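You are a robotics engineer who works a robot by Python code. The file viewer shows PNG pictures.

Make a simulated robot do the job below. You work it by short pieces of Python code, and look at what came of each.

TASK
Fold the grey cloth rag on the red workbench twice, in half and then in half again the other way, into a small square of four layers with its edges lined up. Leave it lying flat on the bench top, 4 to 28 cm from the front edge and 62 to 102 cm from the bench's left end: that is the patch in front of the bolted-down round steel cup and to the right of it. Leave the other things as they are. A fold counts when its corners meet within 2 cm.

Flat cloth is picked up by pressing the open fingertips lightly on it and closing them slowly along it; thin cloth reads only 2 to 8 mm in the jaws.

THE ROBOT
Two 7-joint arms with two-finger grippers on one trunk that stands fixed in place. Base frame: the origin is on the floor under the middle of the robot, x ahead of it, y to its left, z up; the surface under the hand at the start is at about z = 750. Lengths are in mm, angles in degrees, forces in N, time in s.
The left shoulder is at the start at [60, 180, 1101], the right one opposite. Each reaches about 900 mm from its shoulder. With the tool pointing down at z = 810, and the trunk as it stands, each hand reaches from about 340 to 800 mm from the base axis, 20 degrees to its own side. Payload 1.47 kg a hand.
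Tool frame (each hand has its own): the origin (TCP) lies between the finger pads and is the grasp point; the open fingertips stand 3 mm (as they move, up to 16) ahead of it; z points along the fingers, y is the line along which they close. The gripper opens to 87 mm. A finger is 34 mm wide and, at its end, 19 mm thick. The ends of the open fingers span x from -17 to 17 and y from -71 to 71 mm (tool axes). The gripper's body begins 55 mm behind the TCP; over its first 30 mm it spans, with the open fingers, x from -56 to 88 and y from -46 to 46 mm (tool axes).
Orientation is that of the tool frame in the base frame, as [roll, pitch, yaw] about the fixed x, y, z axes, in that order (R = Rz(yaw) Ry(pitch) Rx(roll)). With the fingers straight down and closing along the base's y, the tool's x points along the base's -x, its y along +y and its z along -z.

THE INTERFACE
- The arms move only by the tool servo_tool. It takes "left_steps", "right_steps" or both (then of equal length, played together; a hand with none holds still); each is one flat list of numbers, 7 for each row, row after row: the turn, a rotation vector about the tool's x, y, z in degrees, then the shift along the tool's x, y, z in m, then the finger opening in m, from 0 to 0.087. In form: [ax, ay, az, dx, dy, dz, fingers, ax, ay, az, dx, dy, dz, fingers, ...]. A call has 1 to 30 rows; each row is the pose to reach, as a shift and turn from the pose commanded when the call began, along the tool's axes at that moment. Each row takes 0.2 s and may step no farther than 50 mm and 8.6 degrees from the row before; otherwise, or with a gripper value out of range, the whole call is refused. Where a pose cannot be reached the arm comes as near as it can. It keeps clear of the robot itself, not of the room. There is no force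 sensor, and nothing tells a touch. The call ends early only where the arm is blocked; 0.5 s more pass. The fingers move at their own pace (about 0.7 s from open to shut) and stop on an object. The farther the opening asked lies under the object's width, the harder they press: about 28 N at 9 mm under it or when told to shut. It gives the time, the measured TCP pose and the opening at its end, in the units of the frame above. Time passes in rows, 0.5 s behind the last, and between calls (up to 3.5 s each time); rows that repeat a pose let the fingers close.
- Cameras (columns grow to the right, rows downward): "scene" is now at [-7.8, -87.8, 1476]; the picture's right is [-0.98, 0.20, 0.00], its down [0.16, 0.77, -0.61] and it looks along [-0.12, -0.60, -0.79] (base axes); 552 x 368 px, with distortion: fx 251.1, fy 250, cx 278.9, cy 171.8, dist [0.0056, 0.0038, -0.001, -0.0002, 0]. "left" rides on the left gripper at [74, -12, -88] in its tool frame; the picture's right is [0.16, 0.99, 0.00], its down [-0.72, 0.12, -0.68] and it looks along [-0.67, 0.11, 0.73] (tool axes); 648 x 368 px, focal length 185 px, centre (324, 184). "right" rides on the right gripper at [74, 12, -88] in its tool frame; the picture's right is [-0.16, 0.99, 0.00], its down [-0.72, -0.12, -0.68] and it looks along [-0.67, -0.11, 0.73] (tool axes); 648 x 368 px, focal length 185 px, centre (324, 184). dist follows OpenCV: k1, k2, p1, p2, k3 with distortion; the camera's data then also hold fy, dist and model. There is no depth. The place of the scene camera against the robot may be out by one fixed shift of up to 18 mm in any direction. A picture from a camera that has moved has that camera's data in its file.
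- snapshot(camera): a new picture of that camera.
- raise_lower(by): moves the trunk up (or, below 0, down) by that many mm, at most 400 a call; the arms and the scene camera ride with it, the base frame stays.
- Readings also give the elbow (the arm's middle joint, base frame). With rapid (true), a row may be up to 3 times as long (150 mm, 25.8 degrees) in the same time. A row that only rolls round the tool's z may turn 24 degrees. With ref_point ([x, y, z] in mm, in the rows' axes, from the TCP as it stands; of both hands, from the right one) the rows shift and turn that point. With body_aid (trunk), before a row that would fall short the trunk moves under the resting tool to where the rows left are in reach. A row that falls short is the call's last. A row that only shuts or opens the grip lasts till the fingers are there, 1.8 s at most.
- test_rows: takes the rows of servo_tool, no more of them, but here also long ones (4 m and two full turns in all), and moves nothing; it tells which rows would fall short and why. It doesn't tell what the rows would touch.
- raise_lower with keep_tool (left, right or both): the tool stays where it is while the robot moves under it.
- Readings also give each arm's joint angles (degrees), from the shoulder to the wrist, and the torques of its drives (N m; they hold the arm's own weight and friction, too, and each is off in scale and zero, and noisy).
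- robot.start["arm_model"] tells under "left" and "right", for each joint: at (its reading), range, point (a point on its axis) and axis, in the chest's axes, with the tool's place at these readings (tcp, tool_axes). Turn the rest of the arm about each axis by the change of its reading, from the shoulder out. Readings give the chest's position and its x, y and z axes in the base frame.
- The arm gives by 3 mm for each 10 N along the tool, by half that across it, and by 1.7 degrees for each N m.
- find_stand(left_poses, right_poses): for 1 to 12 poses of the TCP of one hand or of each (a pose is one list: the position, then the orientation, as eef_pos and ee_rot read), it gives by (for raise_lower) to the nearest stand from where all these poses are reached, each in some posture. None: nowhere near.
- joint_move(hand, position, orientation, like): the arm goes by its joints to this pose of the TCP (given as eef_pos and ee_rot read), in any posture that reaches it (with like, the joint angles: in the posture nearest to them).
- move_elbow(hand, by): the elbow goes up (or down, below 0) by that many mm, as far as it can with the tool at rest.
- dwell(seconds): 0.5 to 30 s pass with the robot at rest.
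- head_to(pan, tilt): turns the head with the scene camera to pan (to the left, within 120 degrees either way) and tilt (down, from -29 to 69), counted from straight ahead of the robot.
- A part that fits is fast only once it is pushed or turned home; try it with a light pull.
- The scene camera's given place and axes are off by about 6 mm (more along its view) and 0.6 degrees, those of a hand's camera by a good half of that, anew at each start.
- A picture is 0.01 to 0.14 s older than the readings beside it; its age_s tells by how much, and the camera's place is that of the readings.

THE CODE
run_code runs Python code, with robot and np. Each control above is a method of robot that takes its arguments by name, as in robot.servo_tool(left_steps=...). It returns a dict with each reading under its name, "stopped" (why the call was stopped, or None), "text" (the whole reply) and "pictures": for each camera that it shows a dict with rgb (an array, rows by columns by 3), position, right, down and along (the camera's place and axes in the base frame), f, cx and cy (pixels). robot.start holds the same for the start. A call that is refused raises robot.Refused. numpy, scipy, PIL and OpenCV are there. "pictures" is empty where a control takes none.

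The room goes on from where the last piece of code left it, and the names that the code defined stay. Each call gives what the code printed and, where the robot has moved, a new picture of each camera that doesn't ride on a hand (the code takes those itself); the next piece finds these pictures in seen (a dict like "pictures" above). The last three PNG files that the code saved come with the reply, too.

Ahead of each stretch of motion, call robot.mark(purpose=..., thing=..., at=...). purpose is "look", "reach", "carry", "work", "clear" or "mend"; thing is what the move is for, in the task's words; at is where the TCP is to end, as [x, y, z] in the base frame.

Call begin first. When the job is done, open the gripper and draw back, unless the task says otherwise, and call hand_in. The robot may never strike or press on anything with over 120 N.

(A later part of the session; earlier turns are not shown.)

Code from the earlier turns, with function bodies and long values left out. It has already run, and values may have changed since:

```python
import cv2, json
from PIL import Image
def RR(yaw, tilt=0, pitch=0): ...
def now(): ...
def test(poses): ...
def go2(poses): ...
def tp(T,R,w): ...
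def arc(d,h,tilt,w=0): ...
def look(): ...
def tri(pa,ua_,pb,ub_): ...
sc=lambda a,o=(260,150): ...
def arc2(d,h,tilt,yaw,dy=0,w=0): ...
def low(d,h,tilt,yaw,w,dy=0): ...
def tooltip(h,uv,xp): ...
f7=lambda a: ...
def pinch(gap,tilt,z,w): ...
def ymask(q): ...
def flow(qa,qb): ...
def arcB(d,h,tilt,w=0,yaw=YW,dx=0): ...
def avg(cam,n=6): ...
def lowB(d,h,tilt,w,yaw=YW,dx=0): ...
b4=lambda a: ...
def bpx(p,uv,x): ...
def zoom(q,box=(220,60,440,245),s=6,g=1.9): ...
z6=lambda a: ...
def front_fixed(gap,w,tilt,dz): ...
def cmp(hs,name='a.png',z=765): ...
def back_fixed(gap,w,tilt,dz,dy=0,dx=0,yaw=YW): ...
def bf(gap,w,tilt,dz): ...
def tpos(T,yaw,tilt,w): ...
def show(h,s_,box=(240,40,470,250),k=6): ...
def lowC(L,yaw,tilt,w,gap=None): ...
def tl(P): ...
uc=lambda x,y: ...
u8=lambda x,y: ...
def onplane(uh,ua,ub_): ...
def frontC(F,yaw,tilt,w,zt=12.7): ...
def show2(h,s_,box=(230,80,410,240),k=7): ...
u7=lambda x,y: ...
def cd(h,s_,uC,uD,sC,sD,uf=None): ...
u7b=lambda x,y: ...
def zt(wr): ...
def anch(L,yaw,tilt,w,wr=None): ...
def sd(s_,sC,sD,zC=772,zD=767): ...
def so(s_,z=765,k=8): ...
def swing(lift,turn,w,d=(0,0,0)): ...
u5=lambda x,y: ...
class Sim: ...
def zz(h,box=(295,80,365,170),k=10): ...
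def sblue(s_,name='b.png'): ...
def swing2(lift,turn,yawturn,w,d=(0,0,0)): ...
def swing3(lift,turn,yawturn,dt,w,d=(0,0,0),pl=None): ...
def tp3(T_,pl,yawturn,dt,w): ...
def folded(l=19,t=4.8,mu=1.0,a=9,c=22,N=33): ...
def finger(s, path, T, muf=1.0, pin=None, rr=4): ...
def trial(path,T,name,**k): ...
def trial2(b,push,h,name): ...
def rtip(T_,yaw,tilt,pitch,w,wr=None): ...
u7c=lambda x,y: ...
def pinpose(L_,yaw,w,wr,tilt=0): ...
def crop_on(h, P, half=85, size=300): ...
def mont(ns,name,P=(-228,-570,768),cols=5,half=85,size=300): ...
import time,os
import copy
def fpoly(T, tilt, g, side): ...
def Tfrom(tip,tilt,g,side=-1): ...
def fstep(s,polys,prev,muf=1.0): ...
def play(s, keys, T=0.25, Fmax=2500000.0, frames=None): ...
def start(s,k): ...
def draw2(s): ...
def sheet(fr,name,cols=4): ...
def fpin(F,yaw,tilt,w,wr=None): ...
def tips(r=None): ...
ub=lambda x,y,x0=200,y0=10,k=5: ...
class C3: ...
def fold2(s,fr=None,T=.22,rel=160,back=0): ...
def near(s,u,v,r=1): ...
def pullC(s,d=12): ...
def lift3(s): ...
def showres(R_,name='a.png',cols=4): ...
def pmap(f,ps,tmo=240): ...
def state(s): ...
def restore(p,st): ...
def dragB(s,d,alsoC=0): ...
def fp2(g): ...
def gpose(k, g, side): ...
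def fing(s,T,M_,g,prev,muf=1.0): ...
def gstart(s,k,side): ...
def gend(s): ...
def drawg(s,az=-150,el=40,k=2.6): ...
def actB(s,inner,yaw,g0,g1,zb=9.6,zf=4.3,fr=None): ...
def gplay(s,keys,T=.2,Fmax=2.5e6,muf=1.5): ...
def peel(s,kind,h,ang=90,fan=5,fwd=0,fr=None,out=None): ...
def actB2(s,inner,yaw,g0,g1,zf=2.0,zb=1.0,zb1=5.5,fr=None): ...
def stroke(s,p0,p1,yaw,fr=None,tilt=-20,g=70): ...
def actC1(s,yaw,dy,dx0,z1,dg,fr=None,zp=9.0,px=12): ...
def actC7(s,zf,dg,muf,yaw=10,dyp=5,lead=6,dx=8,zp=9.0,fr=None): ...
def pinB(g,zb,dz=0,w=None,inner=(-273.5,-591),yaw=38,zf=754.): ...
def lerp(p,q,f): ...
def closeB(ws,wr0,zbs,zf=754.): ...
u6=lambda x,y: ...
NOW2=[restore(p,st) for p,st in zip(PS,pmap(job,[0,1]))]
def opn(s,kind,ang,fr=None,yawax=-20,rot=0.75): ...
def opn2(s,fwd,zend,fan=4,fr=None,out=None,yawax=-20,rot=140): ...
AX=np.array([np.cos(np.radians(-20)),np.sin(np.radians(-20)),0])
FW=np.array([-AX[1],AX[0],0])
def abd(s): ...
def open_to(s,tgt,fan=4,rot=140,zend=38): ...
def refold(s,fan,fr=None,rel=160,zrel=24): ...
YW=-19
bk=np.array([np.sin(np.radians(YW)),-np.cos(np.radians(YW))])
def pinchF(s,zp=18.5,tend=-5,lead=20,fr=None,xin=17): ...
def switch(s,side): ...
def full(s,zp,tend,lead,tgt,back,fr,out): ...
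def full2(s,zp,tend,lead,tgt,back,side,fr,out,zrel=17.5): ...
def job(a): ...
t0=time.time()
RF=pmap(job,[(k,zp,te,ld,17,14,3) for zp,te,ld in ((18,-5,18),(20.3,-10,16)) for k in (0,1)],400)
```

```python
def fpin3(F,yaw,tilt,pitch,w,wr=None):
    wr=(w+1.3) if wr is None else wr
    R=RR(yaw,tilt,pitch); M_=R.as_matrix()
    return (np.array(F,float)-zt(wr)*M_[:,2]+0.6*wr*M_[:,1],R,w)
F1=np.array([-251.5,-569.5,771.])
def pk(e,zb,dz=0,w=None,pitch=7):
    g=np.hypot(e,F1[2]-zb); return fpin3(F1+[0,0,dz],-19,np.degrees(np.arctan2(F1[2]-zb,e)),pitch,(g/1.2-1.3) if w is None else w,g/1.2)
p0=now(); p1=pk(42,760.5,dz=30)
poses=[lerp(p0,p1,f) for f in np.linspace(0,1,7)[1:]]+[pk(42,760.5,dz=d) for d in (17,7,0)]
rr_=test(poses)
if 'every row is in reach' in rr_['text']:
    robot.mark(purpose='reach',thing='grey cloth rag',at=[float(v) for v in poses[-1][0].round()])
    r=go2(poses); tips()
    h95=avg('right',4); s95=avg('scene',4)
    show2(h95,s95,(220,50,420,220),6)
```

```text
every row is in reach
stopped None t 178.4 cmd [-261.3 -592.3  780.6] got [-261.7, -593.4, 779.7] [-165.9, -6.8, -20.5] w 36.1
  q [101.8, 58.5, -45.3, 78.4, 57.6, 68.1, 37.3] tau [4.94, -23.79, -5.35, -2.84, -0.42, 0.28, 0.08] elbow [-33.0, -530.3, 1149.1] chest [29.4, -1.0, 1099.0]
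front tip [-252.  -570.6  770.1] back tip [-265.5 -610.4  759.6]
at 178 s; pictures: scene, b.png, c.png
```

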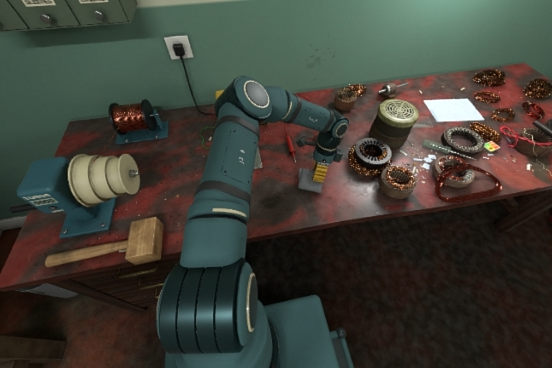

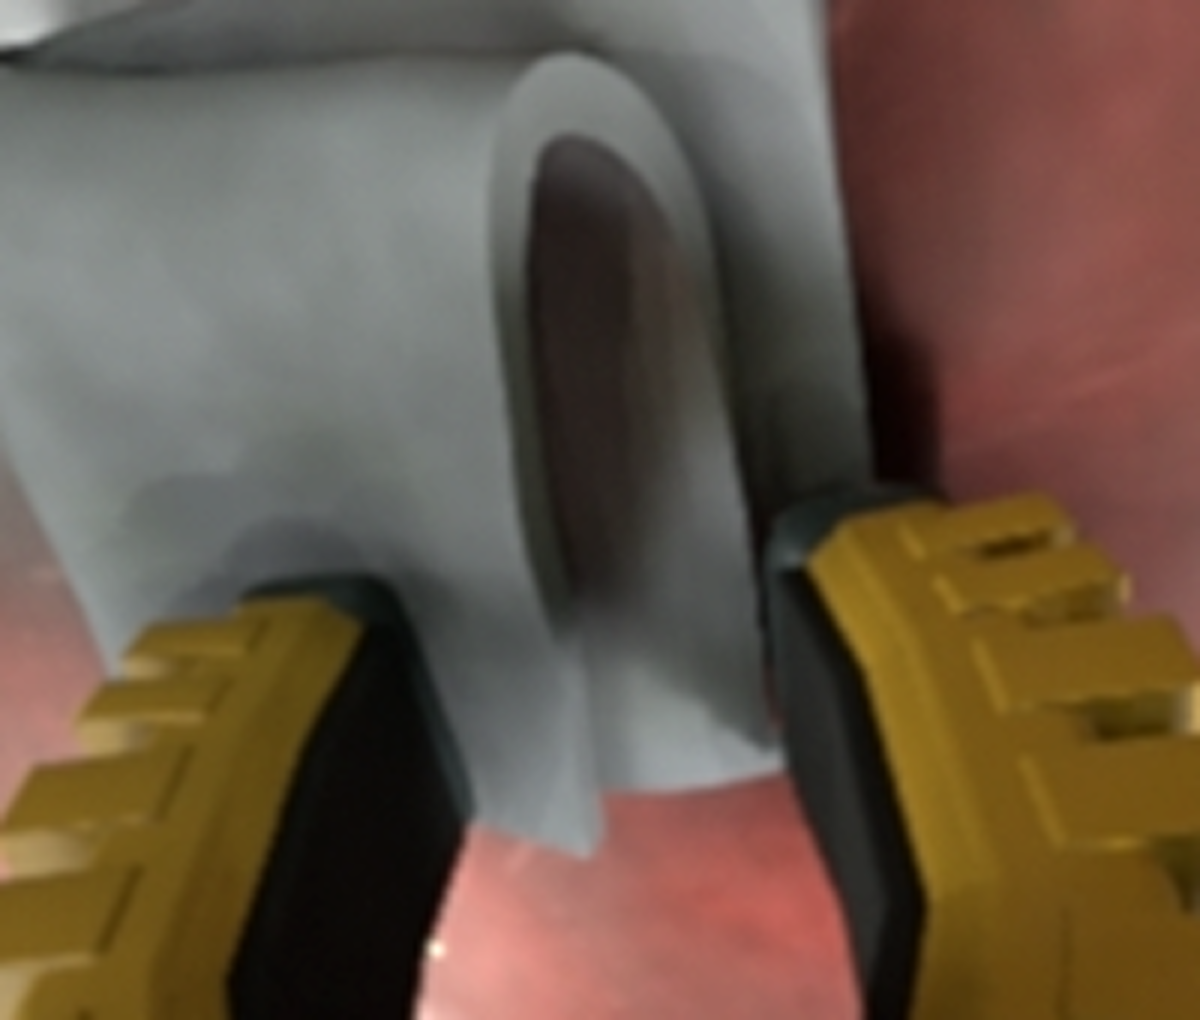

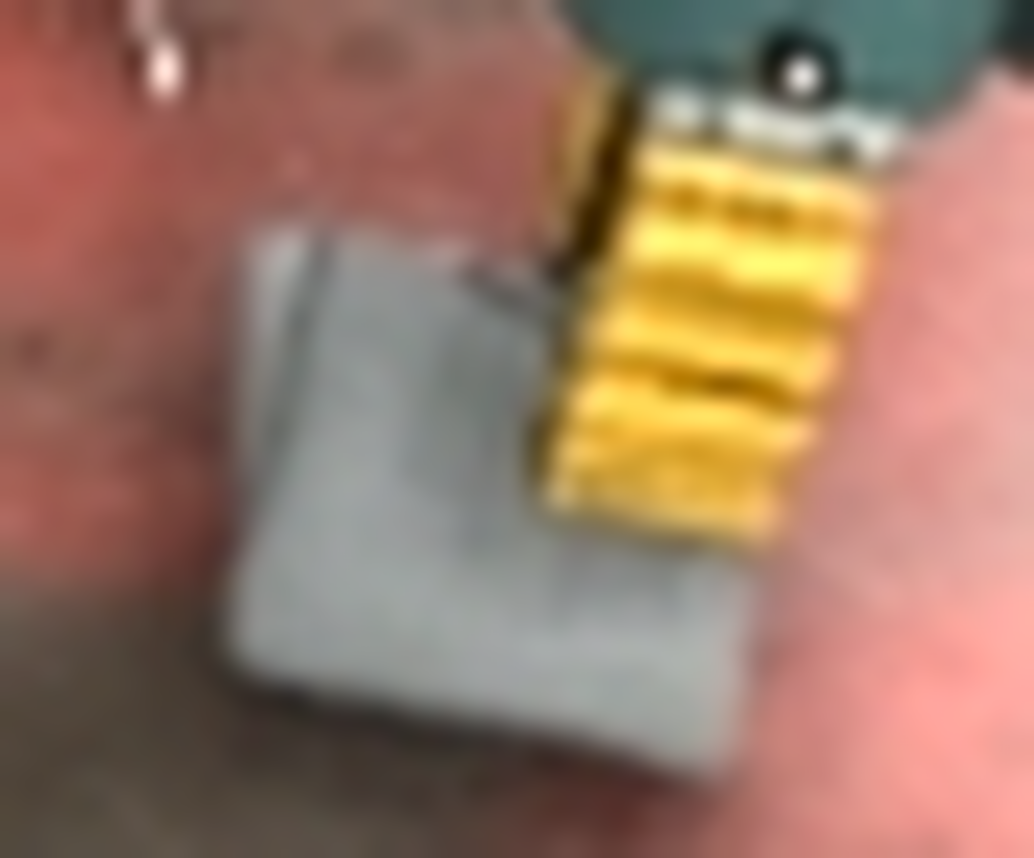

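```python
print(now())
print(tips())
```

```text
(array([-261.32, -592.25,  780.6 ]), Rotation.from_matrix(array([[ 0.93, -0.32,  0.19],
                            [-0.35, -0.92,  0.19],
                            [ 0.12, -0.24, -0.96]])), np.float64(34.777174224154535))
front tip [-252.  -570.6  770.1] back tip [-265.5 -610.4  759.6]
(array([-251.95, -570.61,  770.09]), array([-265.5 , -610.4 ,  759.61]))
at 178 s; pictures: none, as the robot has not moved
```

```python
h96=avg('right',6); s96=avg('scene',6)
show2(h96,s96,(230,80,410,240),7)
Image.fromarray(cv2.resize(h96['rgb'],None,fx=2,fy=2,interpolation=cv2.INTER_CUBIC)).save('a.png')
print(F1)
```

```text
[-251.5 -569.5  771. ]
at 178 s; pictures: b.png, c.png, a.png
```

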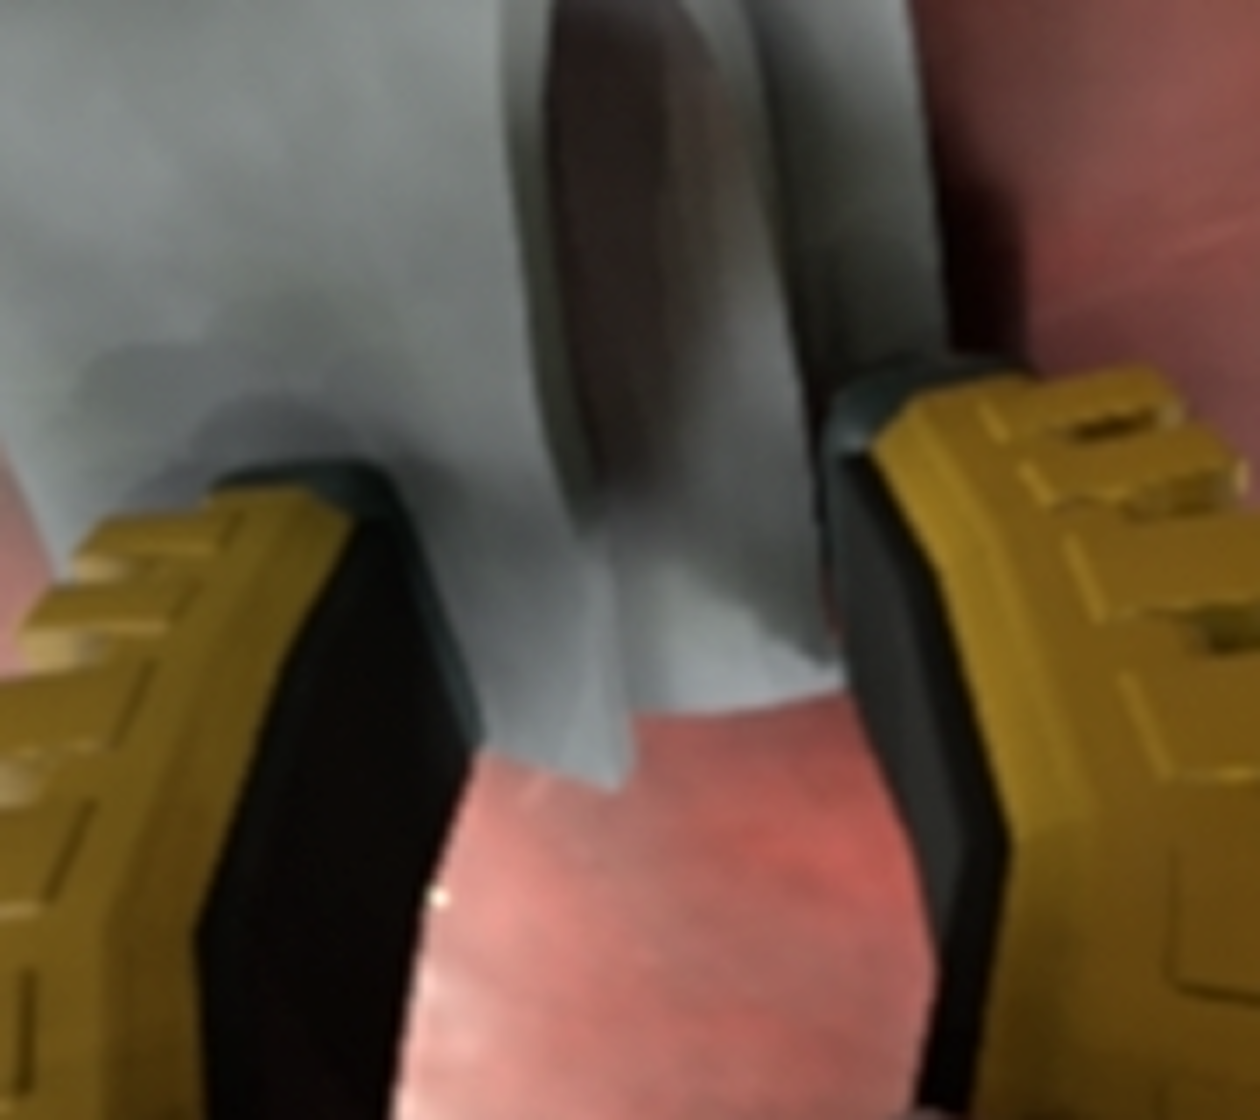

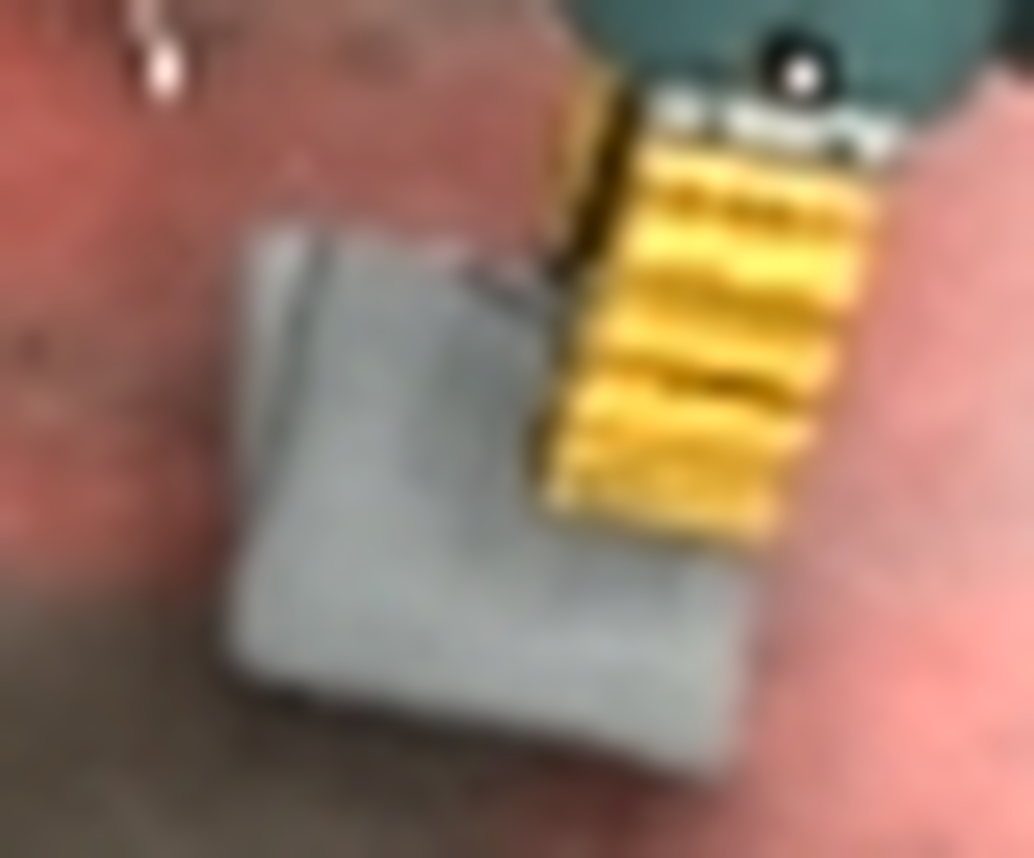

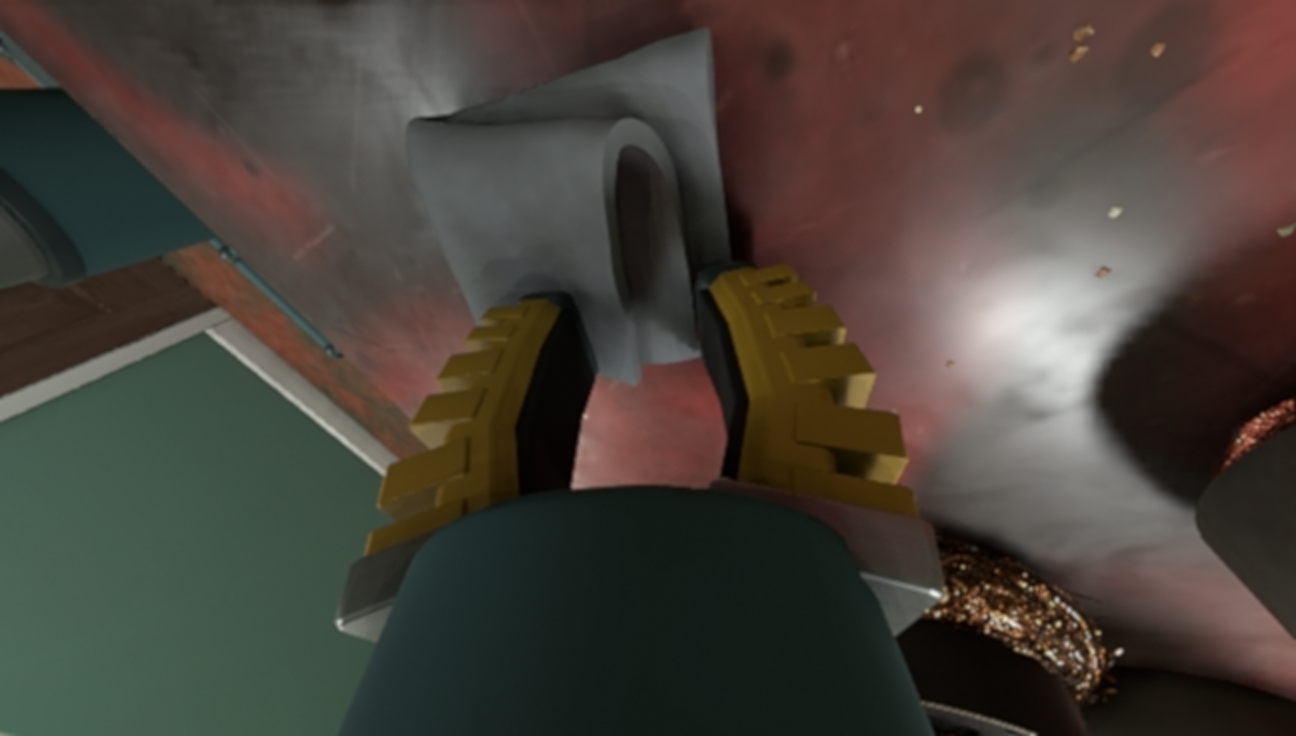

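```python
robot.mark(purpose='reach',thing='grey cloth rag',at=[-257,-585,783])
ps=[pk(36,761.5),pk(30,764.5),pk(30,764.5)]
for p in ps: print(p[0].round(1),round(p[2],1))
r=go2(ps); tips()
h97=avg('right',6); s97=avg('scene',4)
show2(h97,s97,(230,80,410,240),7)
```

```text
[-260.5 -589.7  781.4] 29.7
[-259.3 -586.2  783.2] 24.3
[-259.3 -586.2  783.2] 24.3
stopped None t 179.2 cmd [-259.3 -586.2  783.2] got [-259.9, -585.4, 783.6] [-167.8, -6.8, -20.4] w 25.4
  q [101.3, 56.7, -45.1, 82.2, 58.9, 65.5, 34.7] tau [5.52, -22.98, -5.13, -3.68, -0.58, 0.46, 0.2] elbow [-25.4, -528.4, 1156.9] chest [29.4, -0.9, 1099.1]
front tip [-252.2 -568.8  771.3] back tip [-261.8 -597.   764.9]
at 179 s; pictures: scene, b.png, c.png
```

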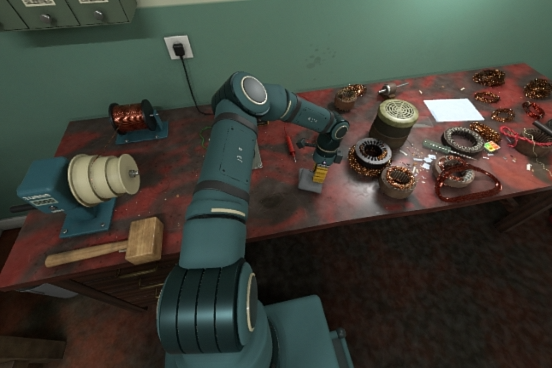

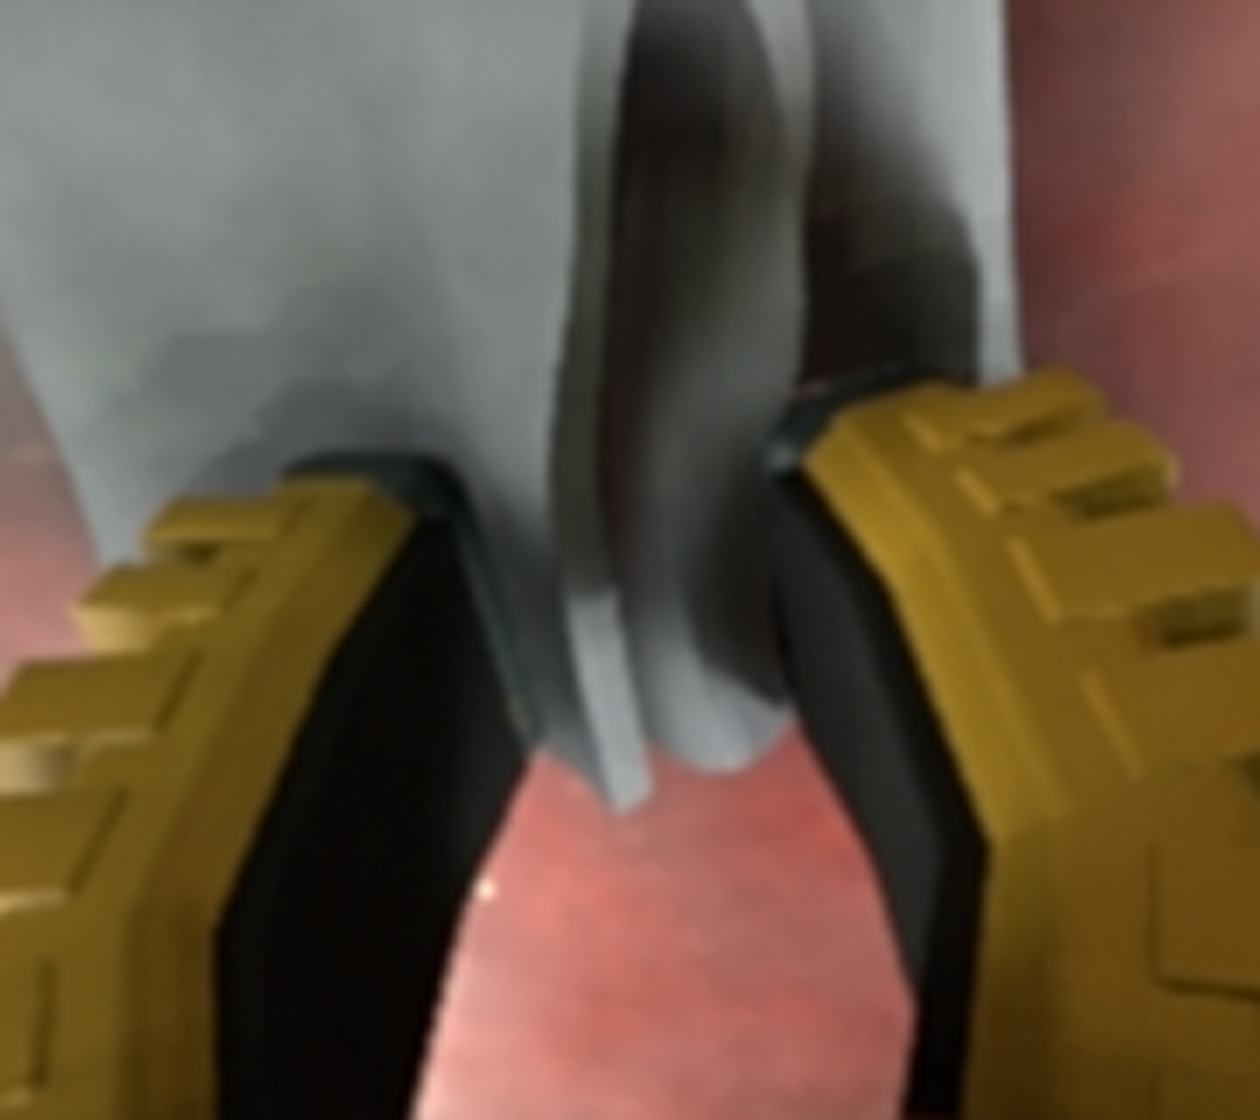

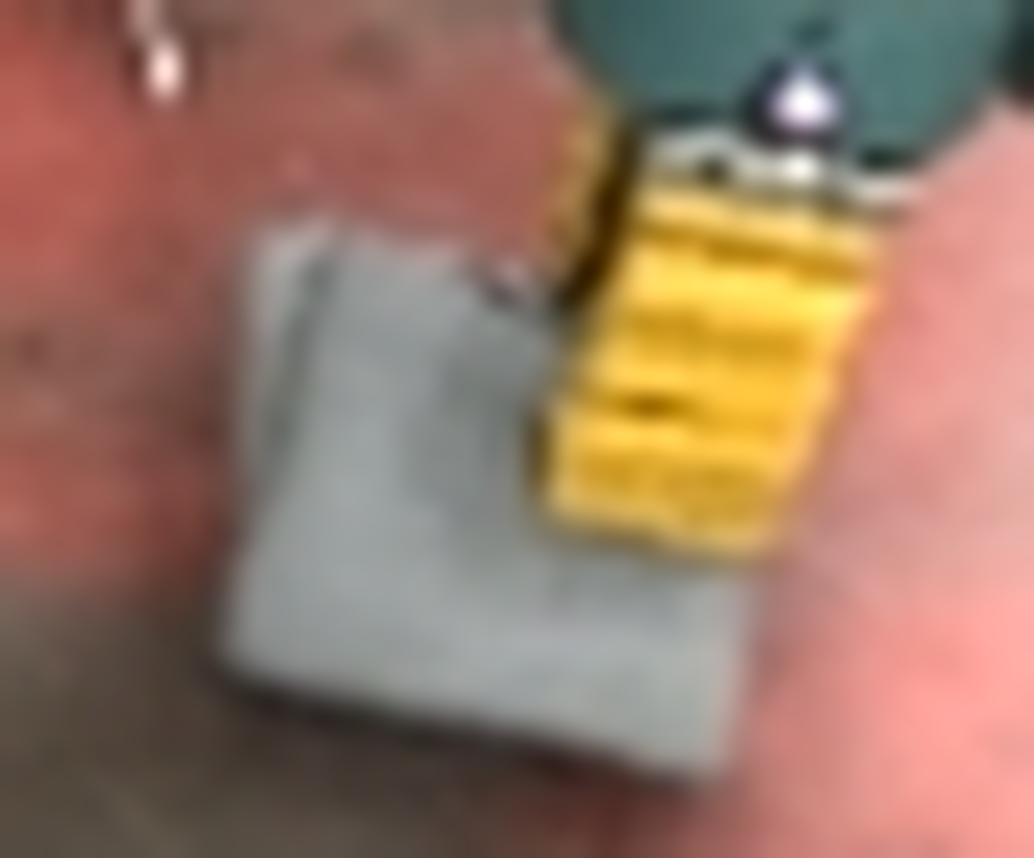

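```python
robot.mark(purpose='reach',thing='grey cloth rag',at=[-256,-578,784])
ps=[pk(24,765.5),pk(18,767),pk(18,767)]
for p in ps: print(p[0].round(1),round(p[2],1),p[1].as_euler('xyz',degrees=True).round(1))
r=go2(ps); tips()
h98=avg('right',6); s98=avg('scene',4)
show2(h98,s98,(230,80,410,240),7)
```

```text
[-258.4 -583.6  783.7] 19.2 [-167.    -6.8  -20.6]
[-257.4 -580.6  784.4] 14.1 [-167.4   -6.8  -20.5]
[-257.4 -580.6  784.4] 14.1 [-167.4   -6.8  -20.5]
stopped None t 180.1 cmd [-257.4 -580.6  784.4] got [-257.2, -580.3, 785.2] [-167.2, -6.7, -20.5] w 15.3
  q [101.1, 56.5, -45.2, 83.1, 58.5, 65.5, 34.4] tau [4.83, -23.1, -5.45, -2.58, -0.5, 0.32, 0.16] elbow [-30.4, -529.3, 1161.7] chest [29.5, -0.8, 1099.1]
front tip [-251.4 -569.2  771.8] back tip [-257.2 -586.1  767.8]
at 180 s; pictures: scene, b.png, c.png
```

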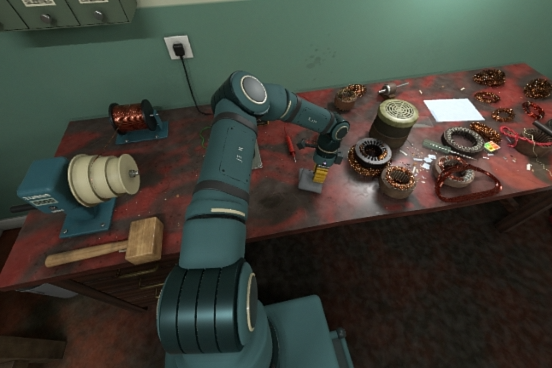

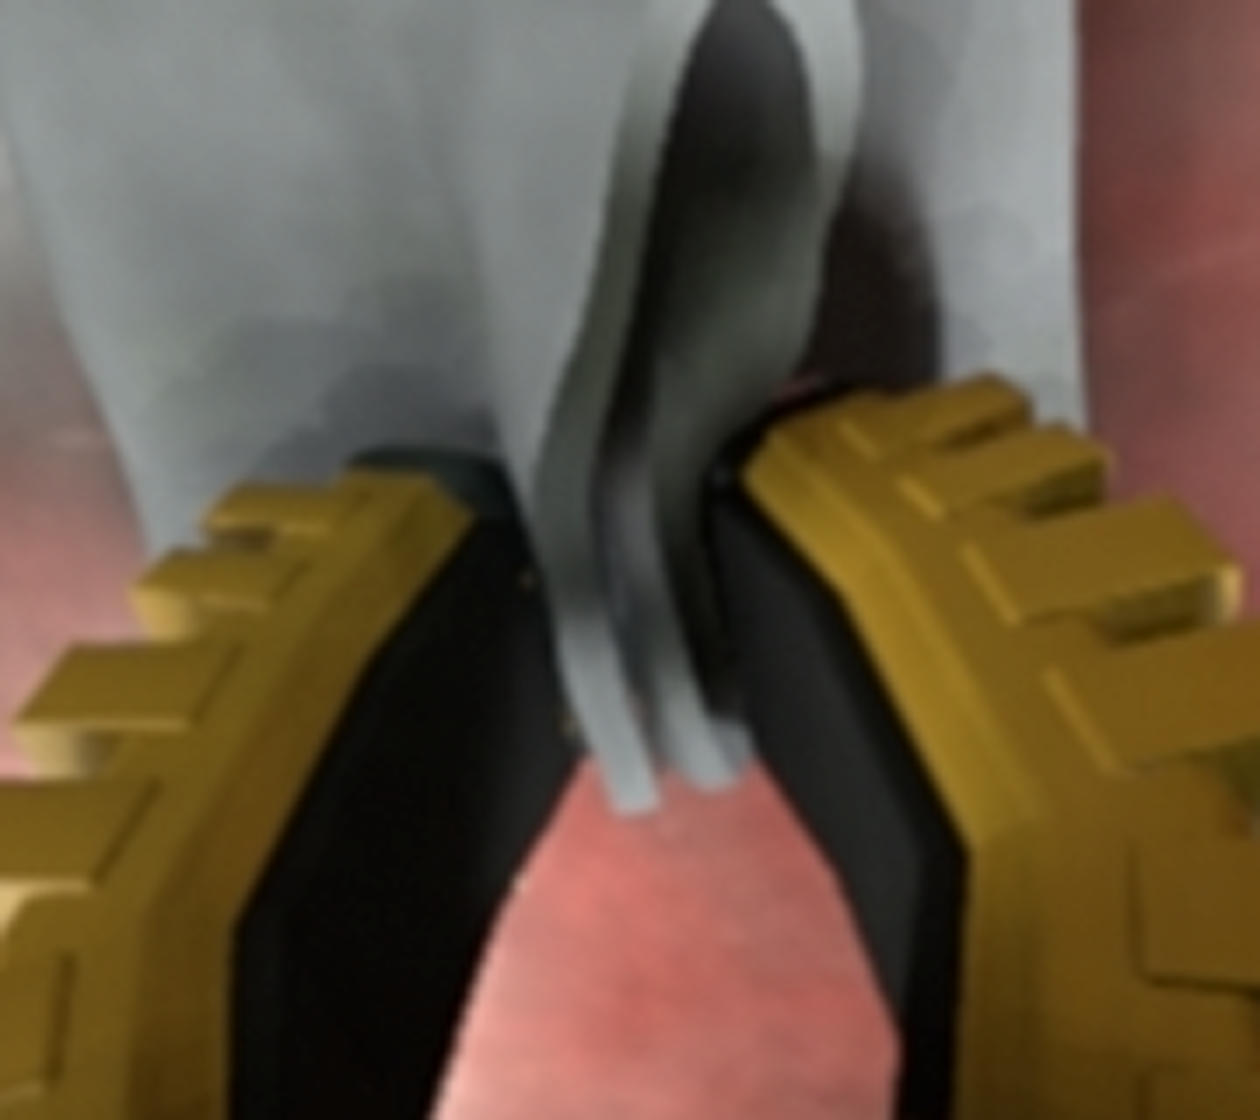

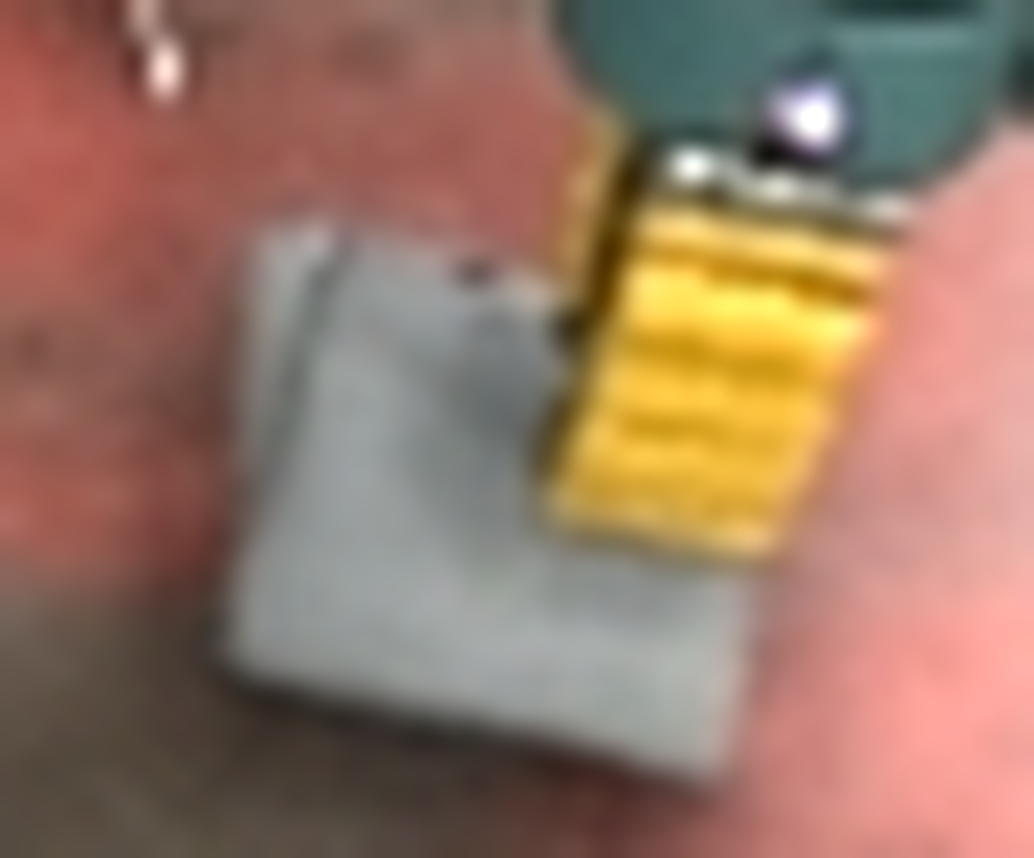

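```python
robot.mark(purpose='reach',thing='grey cloth rag',at=[-255,-572,786])
ps=[fpin3(F1,-19,8,7,9.5,12.5),fpin3(F1,-19,3,7,5,8),fpin3(F1,-19,-2,7,0,6),fpin3(F1,-19,-4,7,0,5.5)]
for p in ps: print(p[0].round(1),round(p[2],1),p[1].as_euler('xyz',degrees=True).round(1))
r=go2(ps); tips()
h99=avg('right',6); s99=avg('scene',4)
show2(h99,s99,(230,50,430,220),6)
```

```text
[-256.4 -578.   785.5] 9.5 [-171.9   -6.9  -20. ]
[-255.1 -574.2  786.1] 5 [-177.    -7.   -19.4]
[-254.3 -571.8  786.3] 0 [178.   -7.  -18.8]
[-254.  -571.   786.4] 0 [176.   -7.  -18.5]
stopped None t 181.4 cmd [-254.  -571.   786.4] got [-255.6, -570.6, 785.2] [175.9, -7.1, -18.4] w 0.1
  q [103.3, 48.6, -38.7, 98.7, 75.5, 49.5, 13.0] tau [4.86, -22.14, -4.67, -3.1, -0.25, 0.14, 0.09] elbow [-29.2, -515.0, 1207.0] chest [29.5, -0.8, 1099.1]
front tip [-254.2 -572.1  770.6] back tip [-254.2 -572.2  770.7]
at 182 s; pictures: scene, b.png, c.png
```

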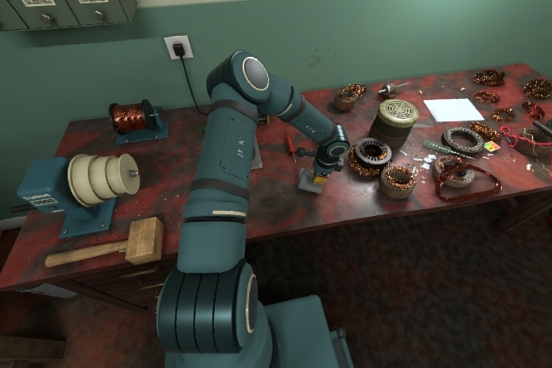

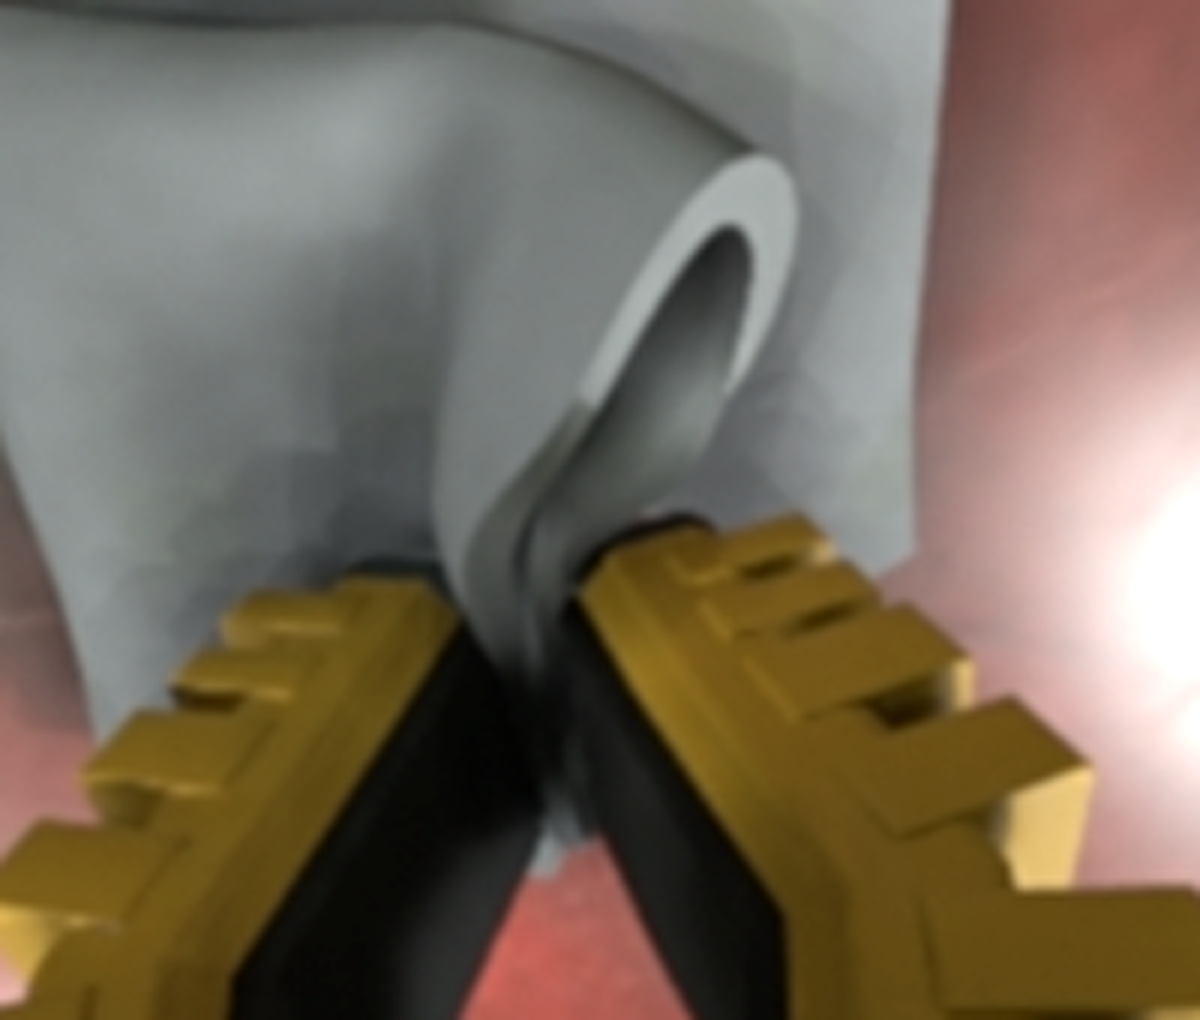

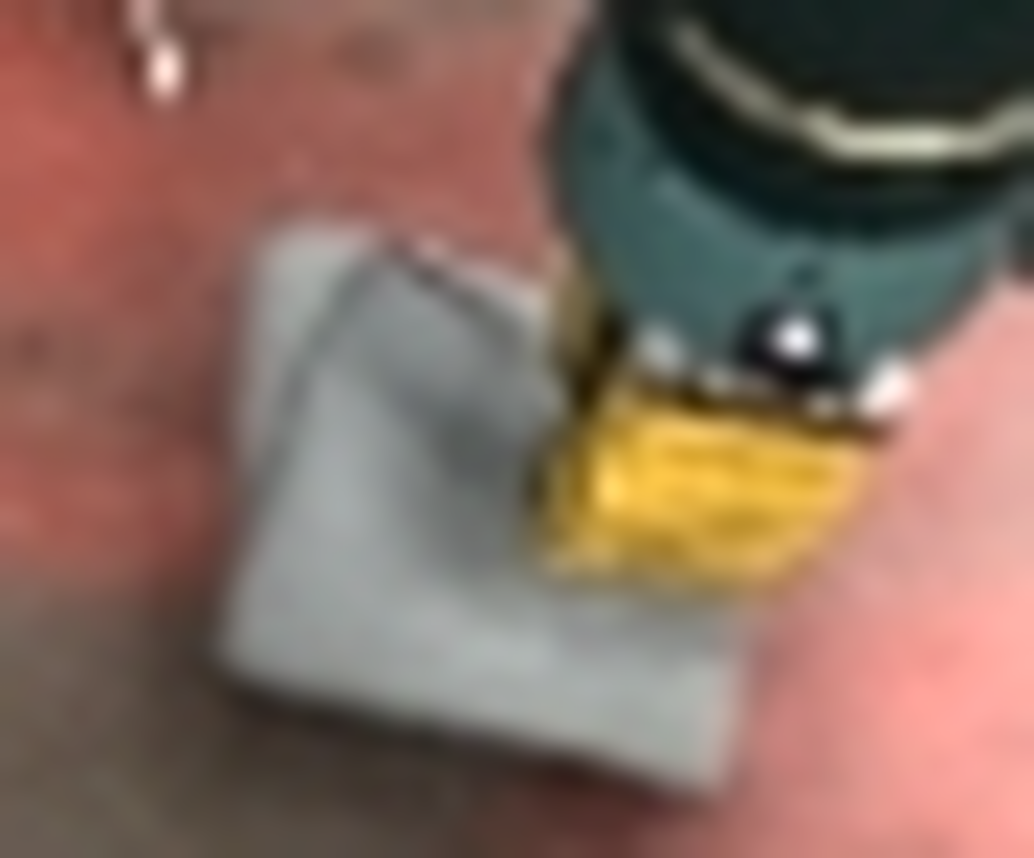

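```python
h99b=avg('right',16)
im=h99b['rgb'][125:205,285:355].astype(float)
g=(255*(np.clip(im,0,255)/255)**0.5).astype(np.uint8)
Image.fromarray(cv2.resize(g,None,fx=14,fy=14,interpolation=cv2.INTER_CUBIC)).save('b.png')
Image.fromarray(cv2.resize(h99b['rgb'],None,fx=2,fy=2,interpolation=cv2.INTER_CUBIC)).save('a.png')
r=robot.snapshot(camera='right'); print(r['text'])
```

```text
taken
at 182 s; pictures: b.png, a.png
```

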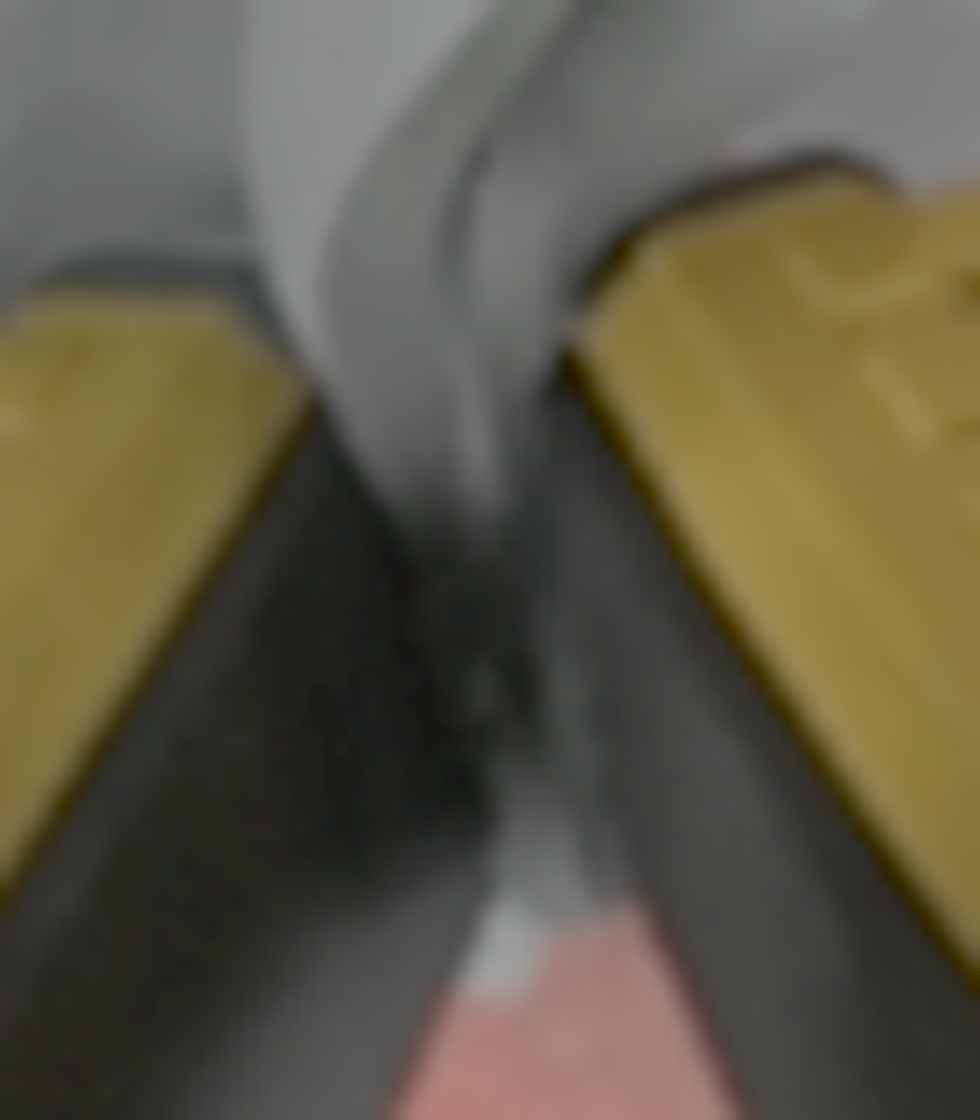

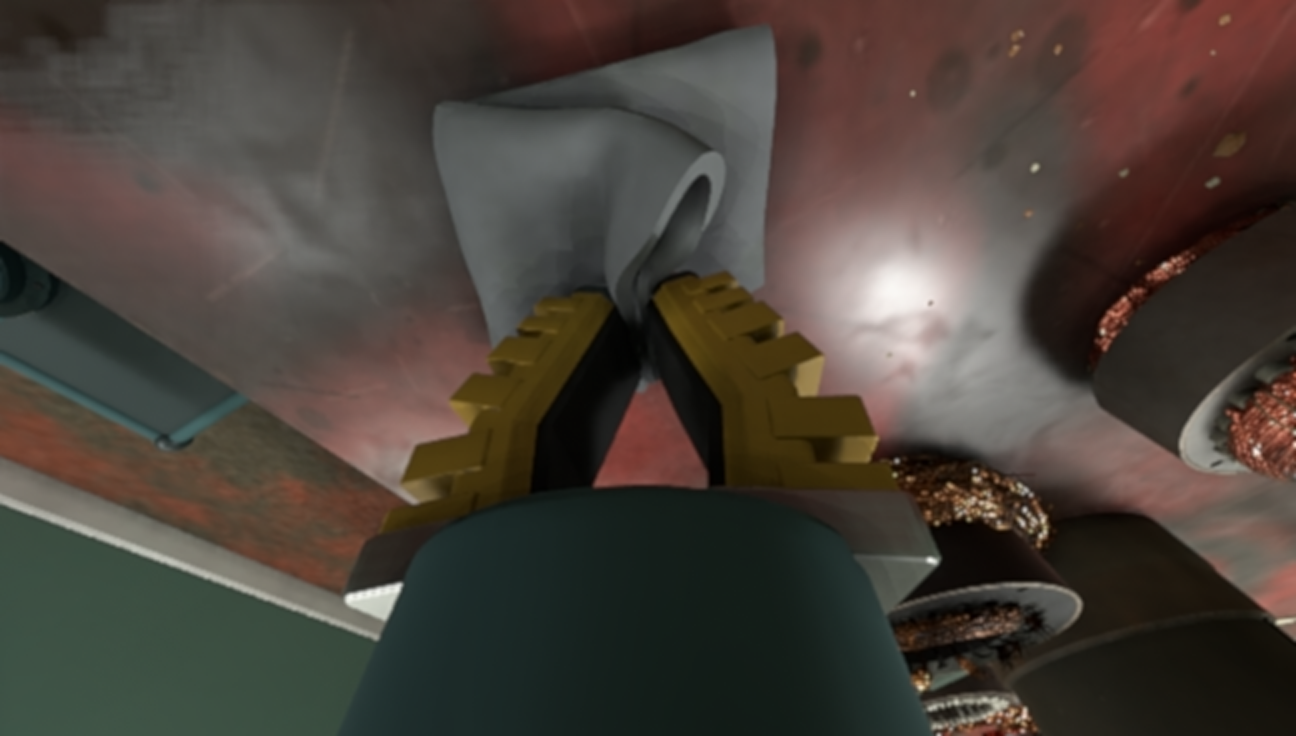

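```python
bk=np.array([-0.326,-0.945,0]); lf=np.array([0.945,-0.326,0])
def KK(d,z,tilt,pitch=0,s=0,yaw=-19,w=0,wr=5.5):
    F=F1-d*bk+s*lf; F=np.array([F[0],F[1],751.5+z])
    return fpin3(F,yaw,tilt,pitch,w,wr)
def dens(ps,start=None,dl=10,da=6):
    out=[]; a=start or now()
    for b in ps:
        n=int(np.ceil(max(np.linalg.norm(b[0]-a[0])/dl,np.degrees((a[1].inv()*b[1]).magnitude())/da,1e-6)))
        out+=[lerp(a,b,(i+1)/n) for i in range(n)]; a=b
    return out
ps=dens([KK(3,42,-10,4),KK(22,62,-20,0),KK(45,62,-35),KK(56,56,-45),KK(90,46,-48)],dl=14,da=7)
print(len(ps)); test(ps)
```

```text
13
every row is in reach
at 182 s; pictures: scene
```

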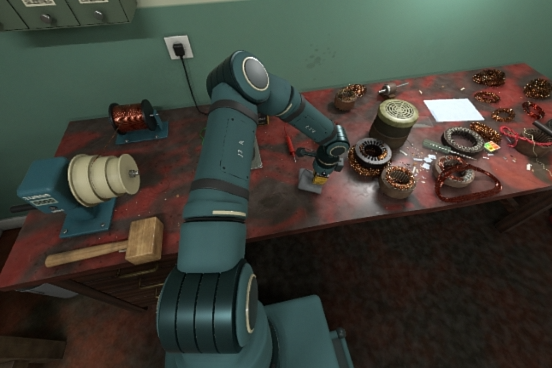

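```python
p_end=KK(22,62,-20,0)
robot.mark(purpose='work',thing='grey cloth rag',at=[float(v) for v in p_end[0].round()])
ps=dens([KK(3,42,-10,4),p_end],dl=9,da=5); print(len(ps))
r=go2(ps); tips()
h100=avg('right',8); s100=avg('scene',6)
show2(h100,s100,(220,20,460,230),5)
```

```text
7
stopped None t 183.8 cmd [-243.6 -546.7  829. ] got [-242.8, -545.4, 828.7] [159.9, 0.0, -19.2] w 0.1
  q [100.9, 37.7, -37.9, 118.3, 105.5, 38.8, -19.8] tau [4.13, -18.84, -3.97, -3.04, -0.11, 0.17, 0.18] elbow [-9.0, -494.1, 1273.9] chest [29.7, 0.3, 1100.0]
front tip [-244.4 -550.1  814.9] back tip [-244.5 -550.2  814.9]
at 184 s; pictures: scene, b.png, c.png
```

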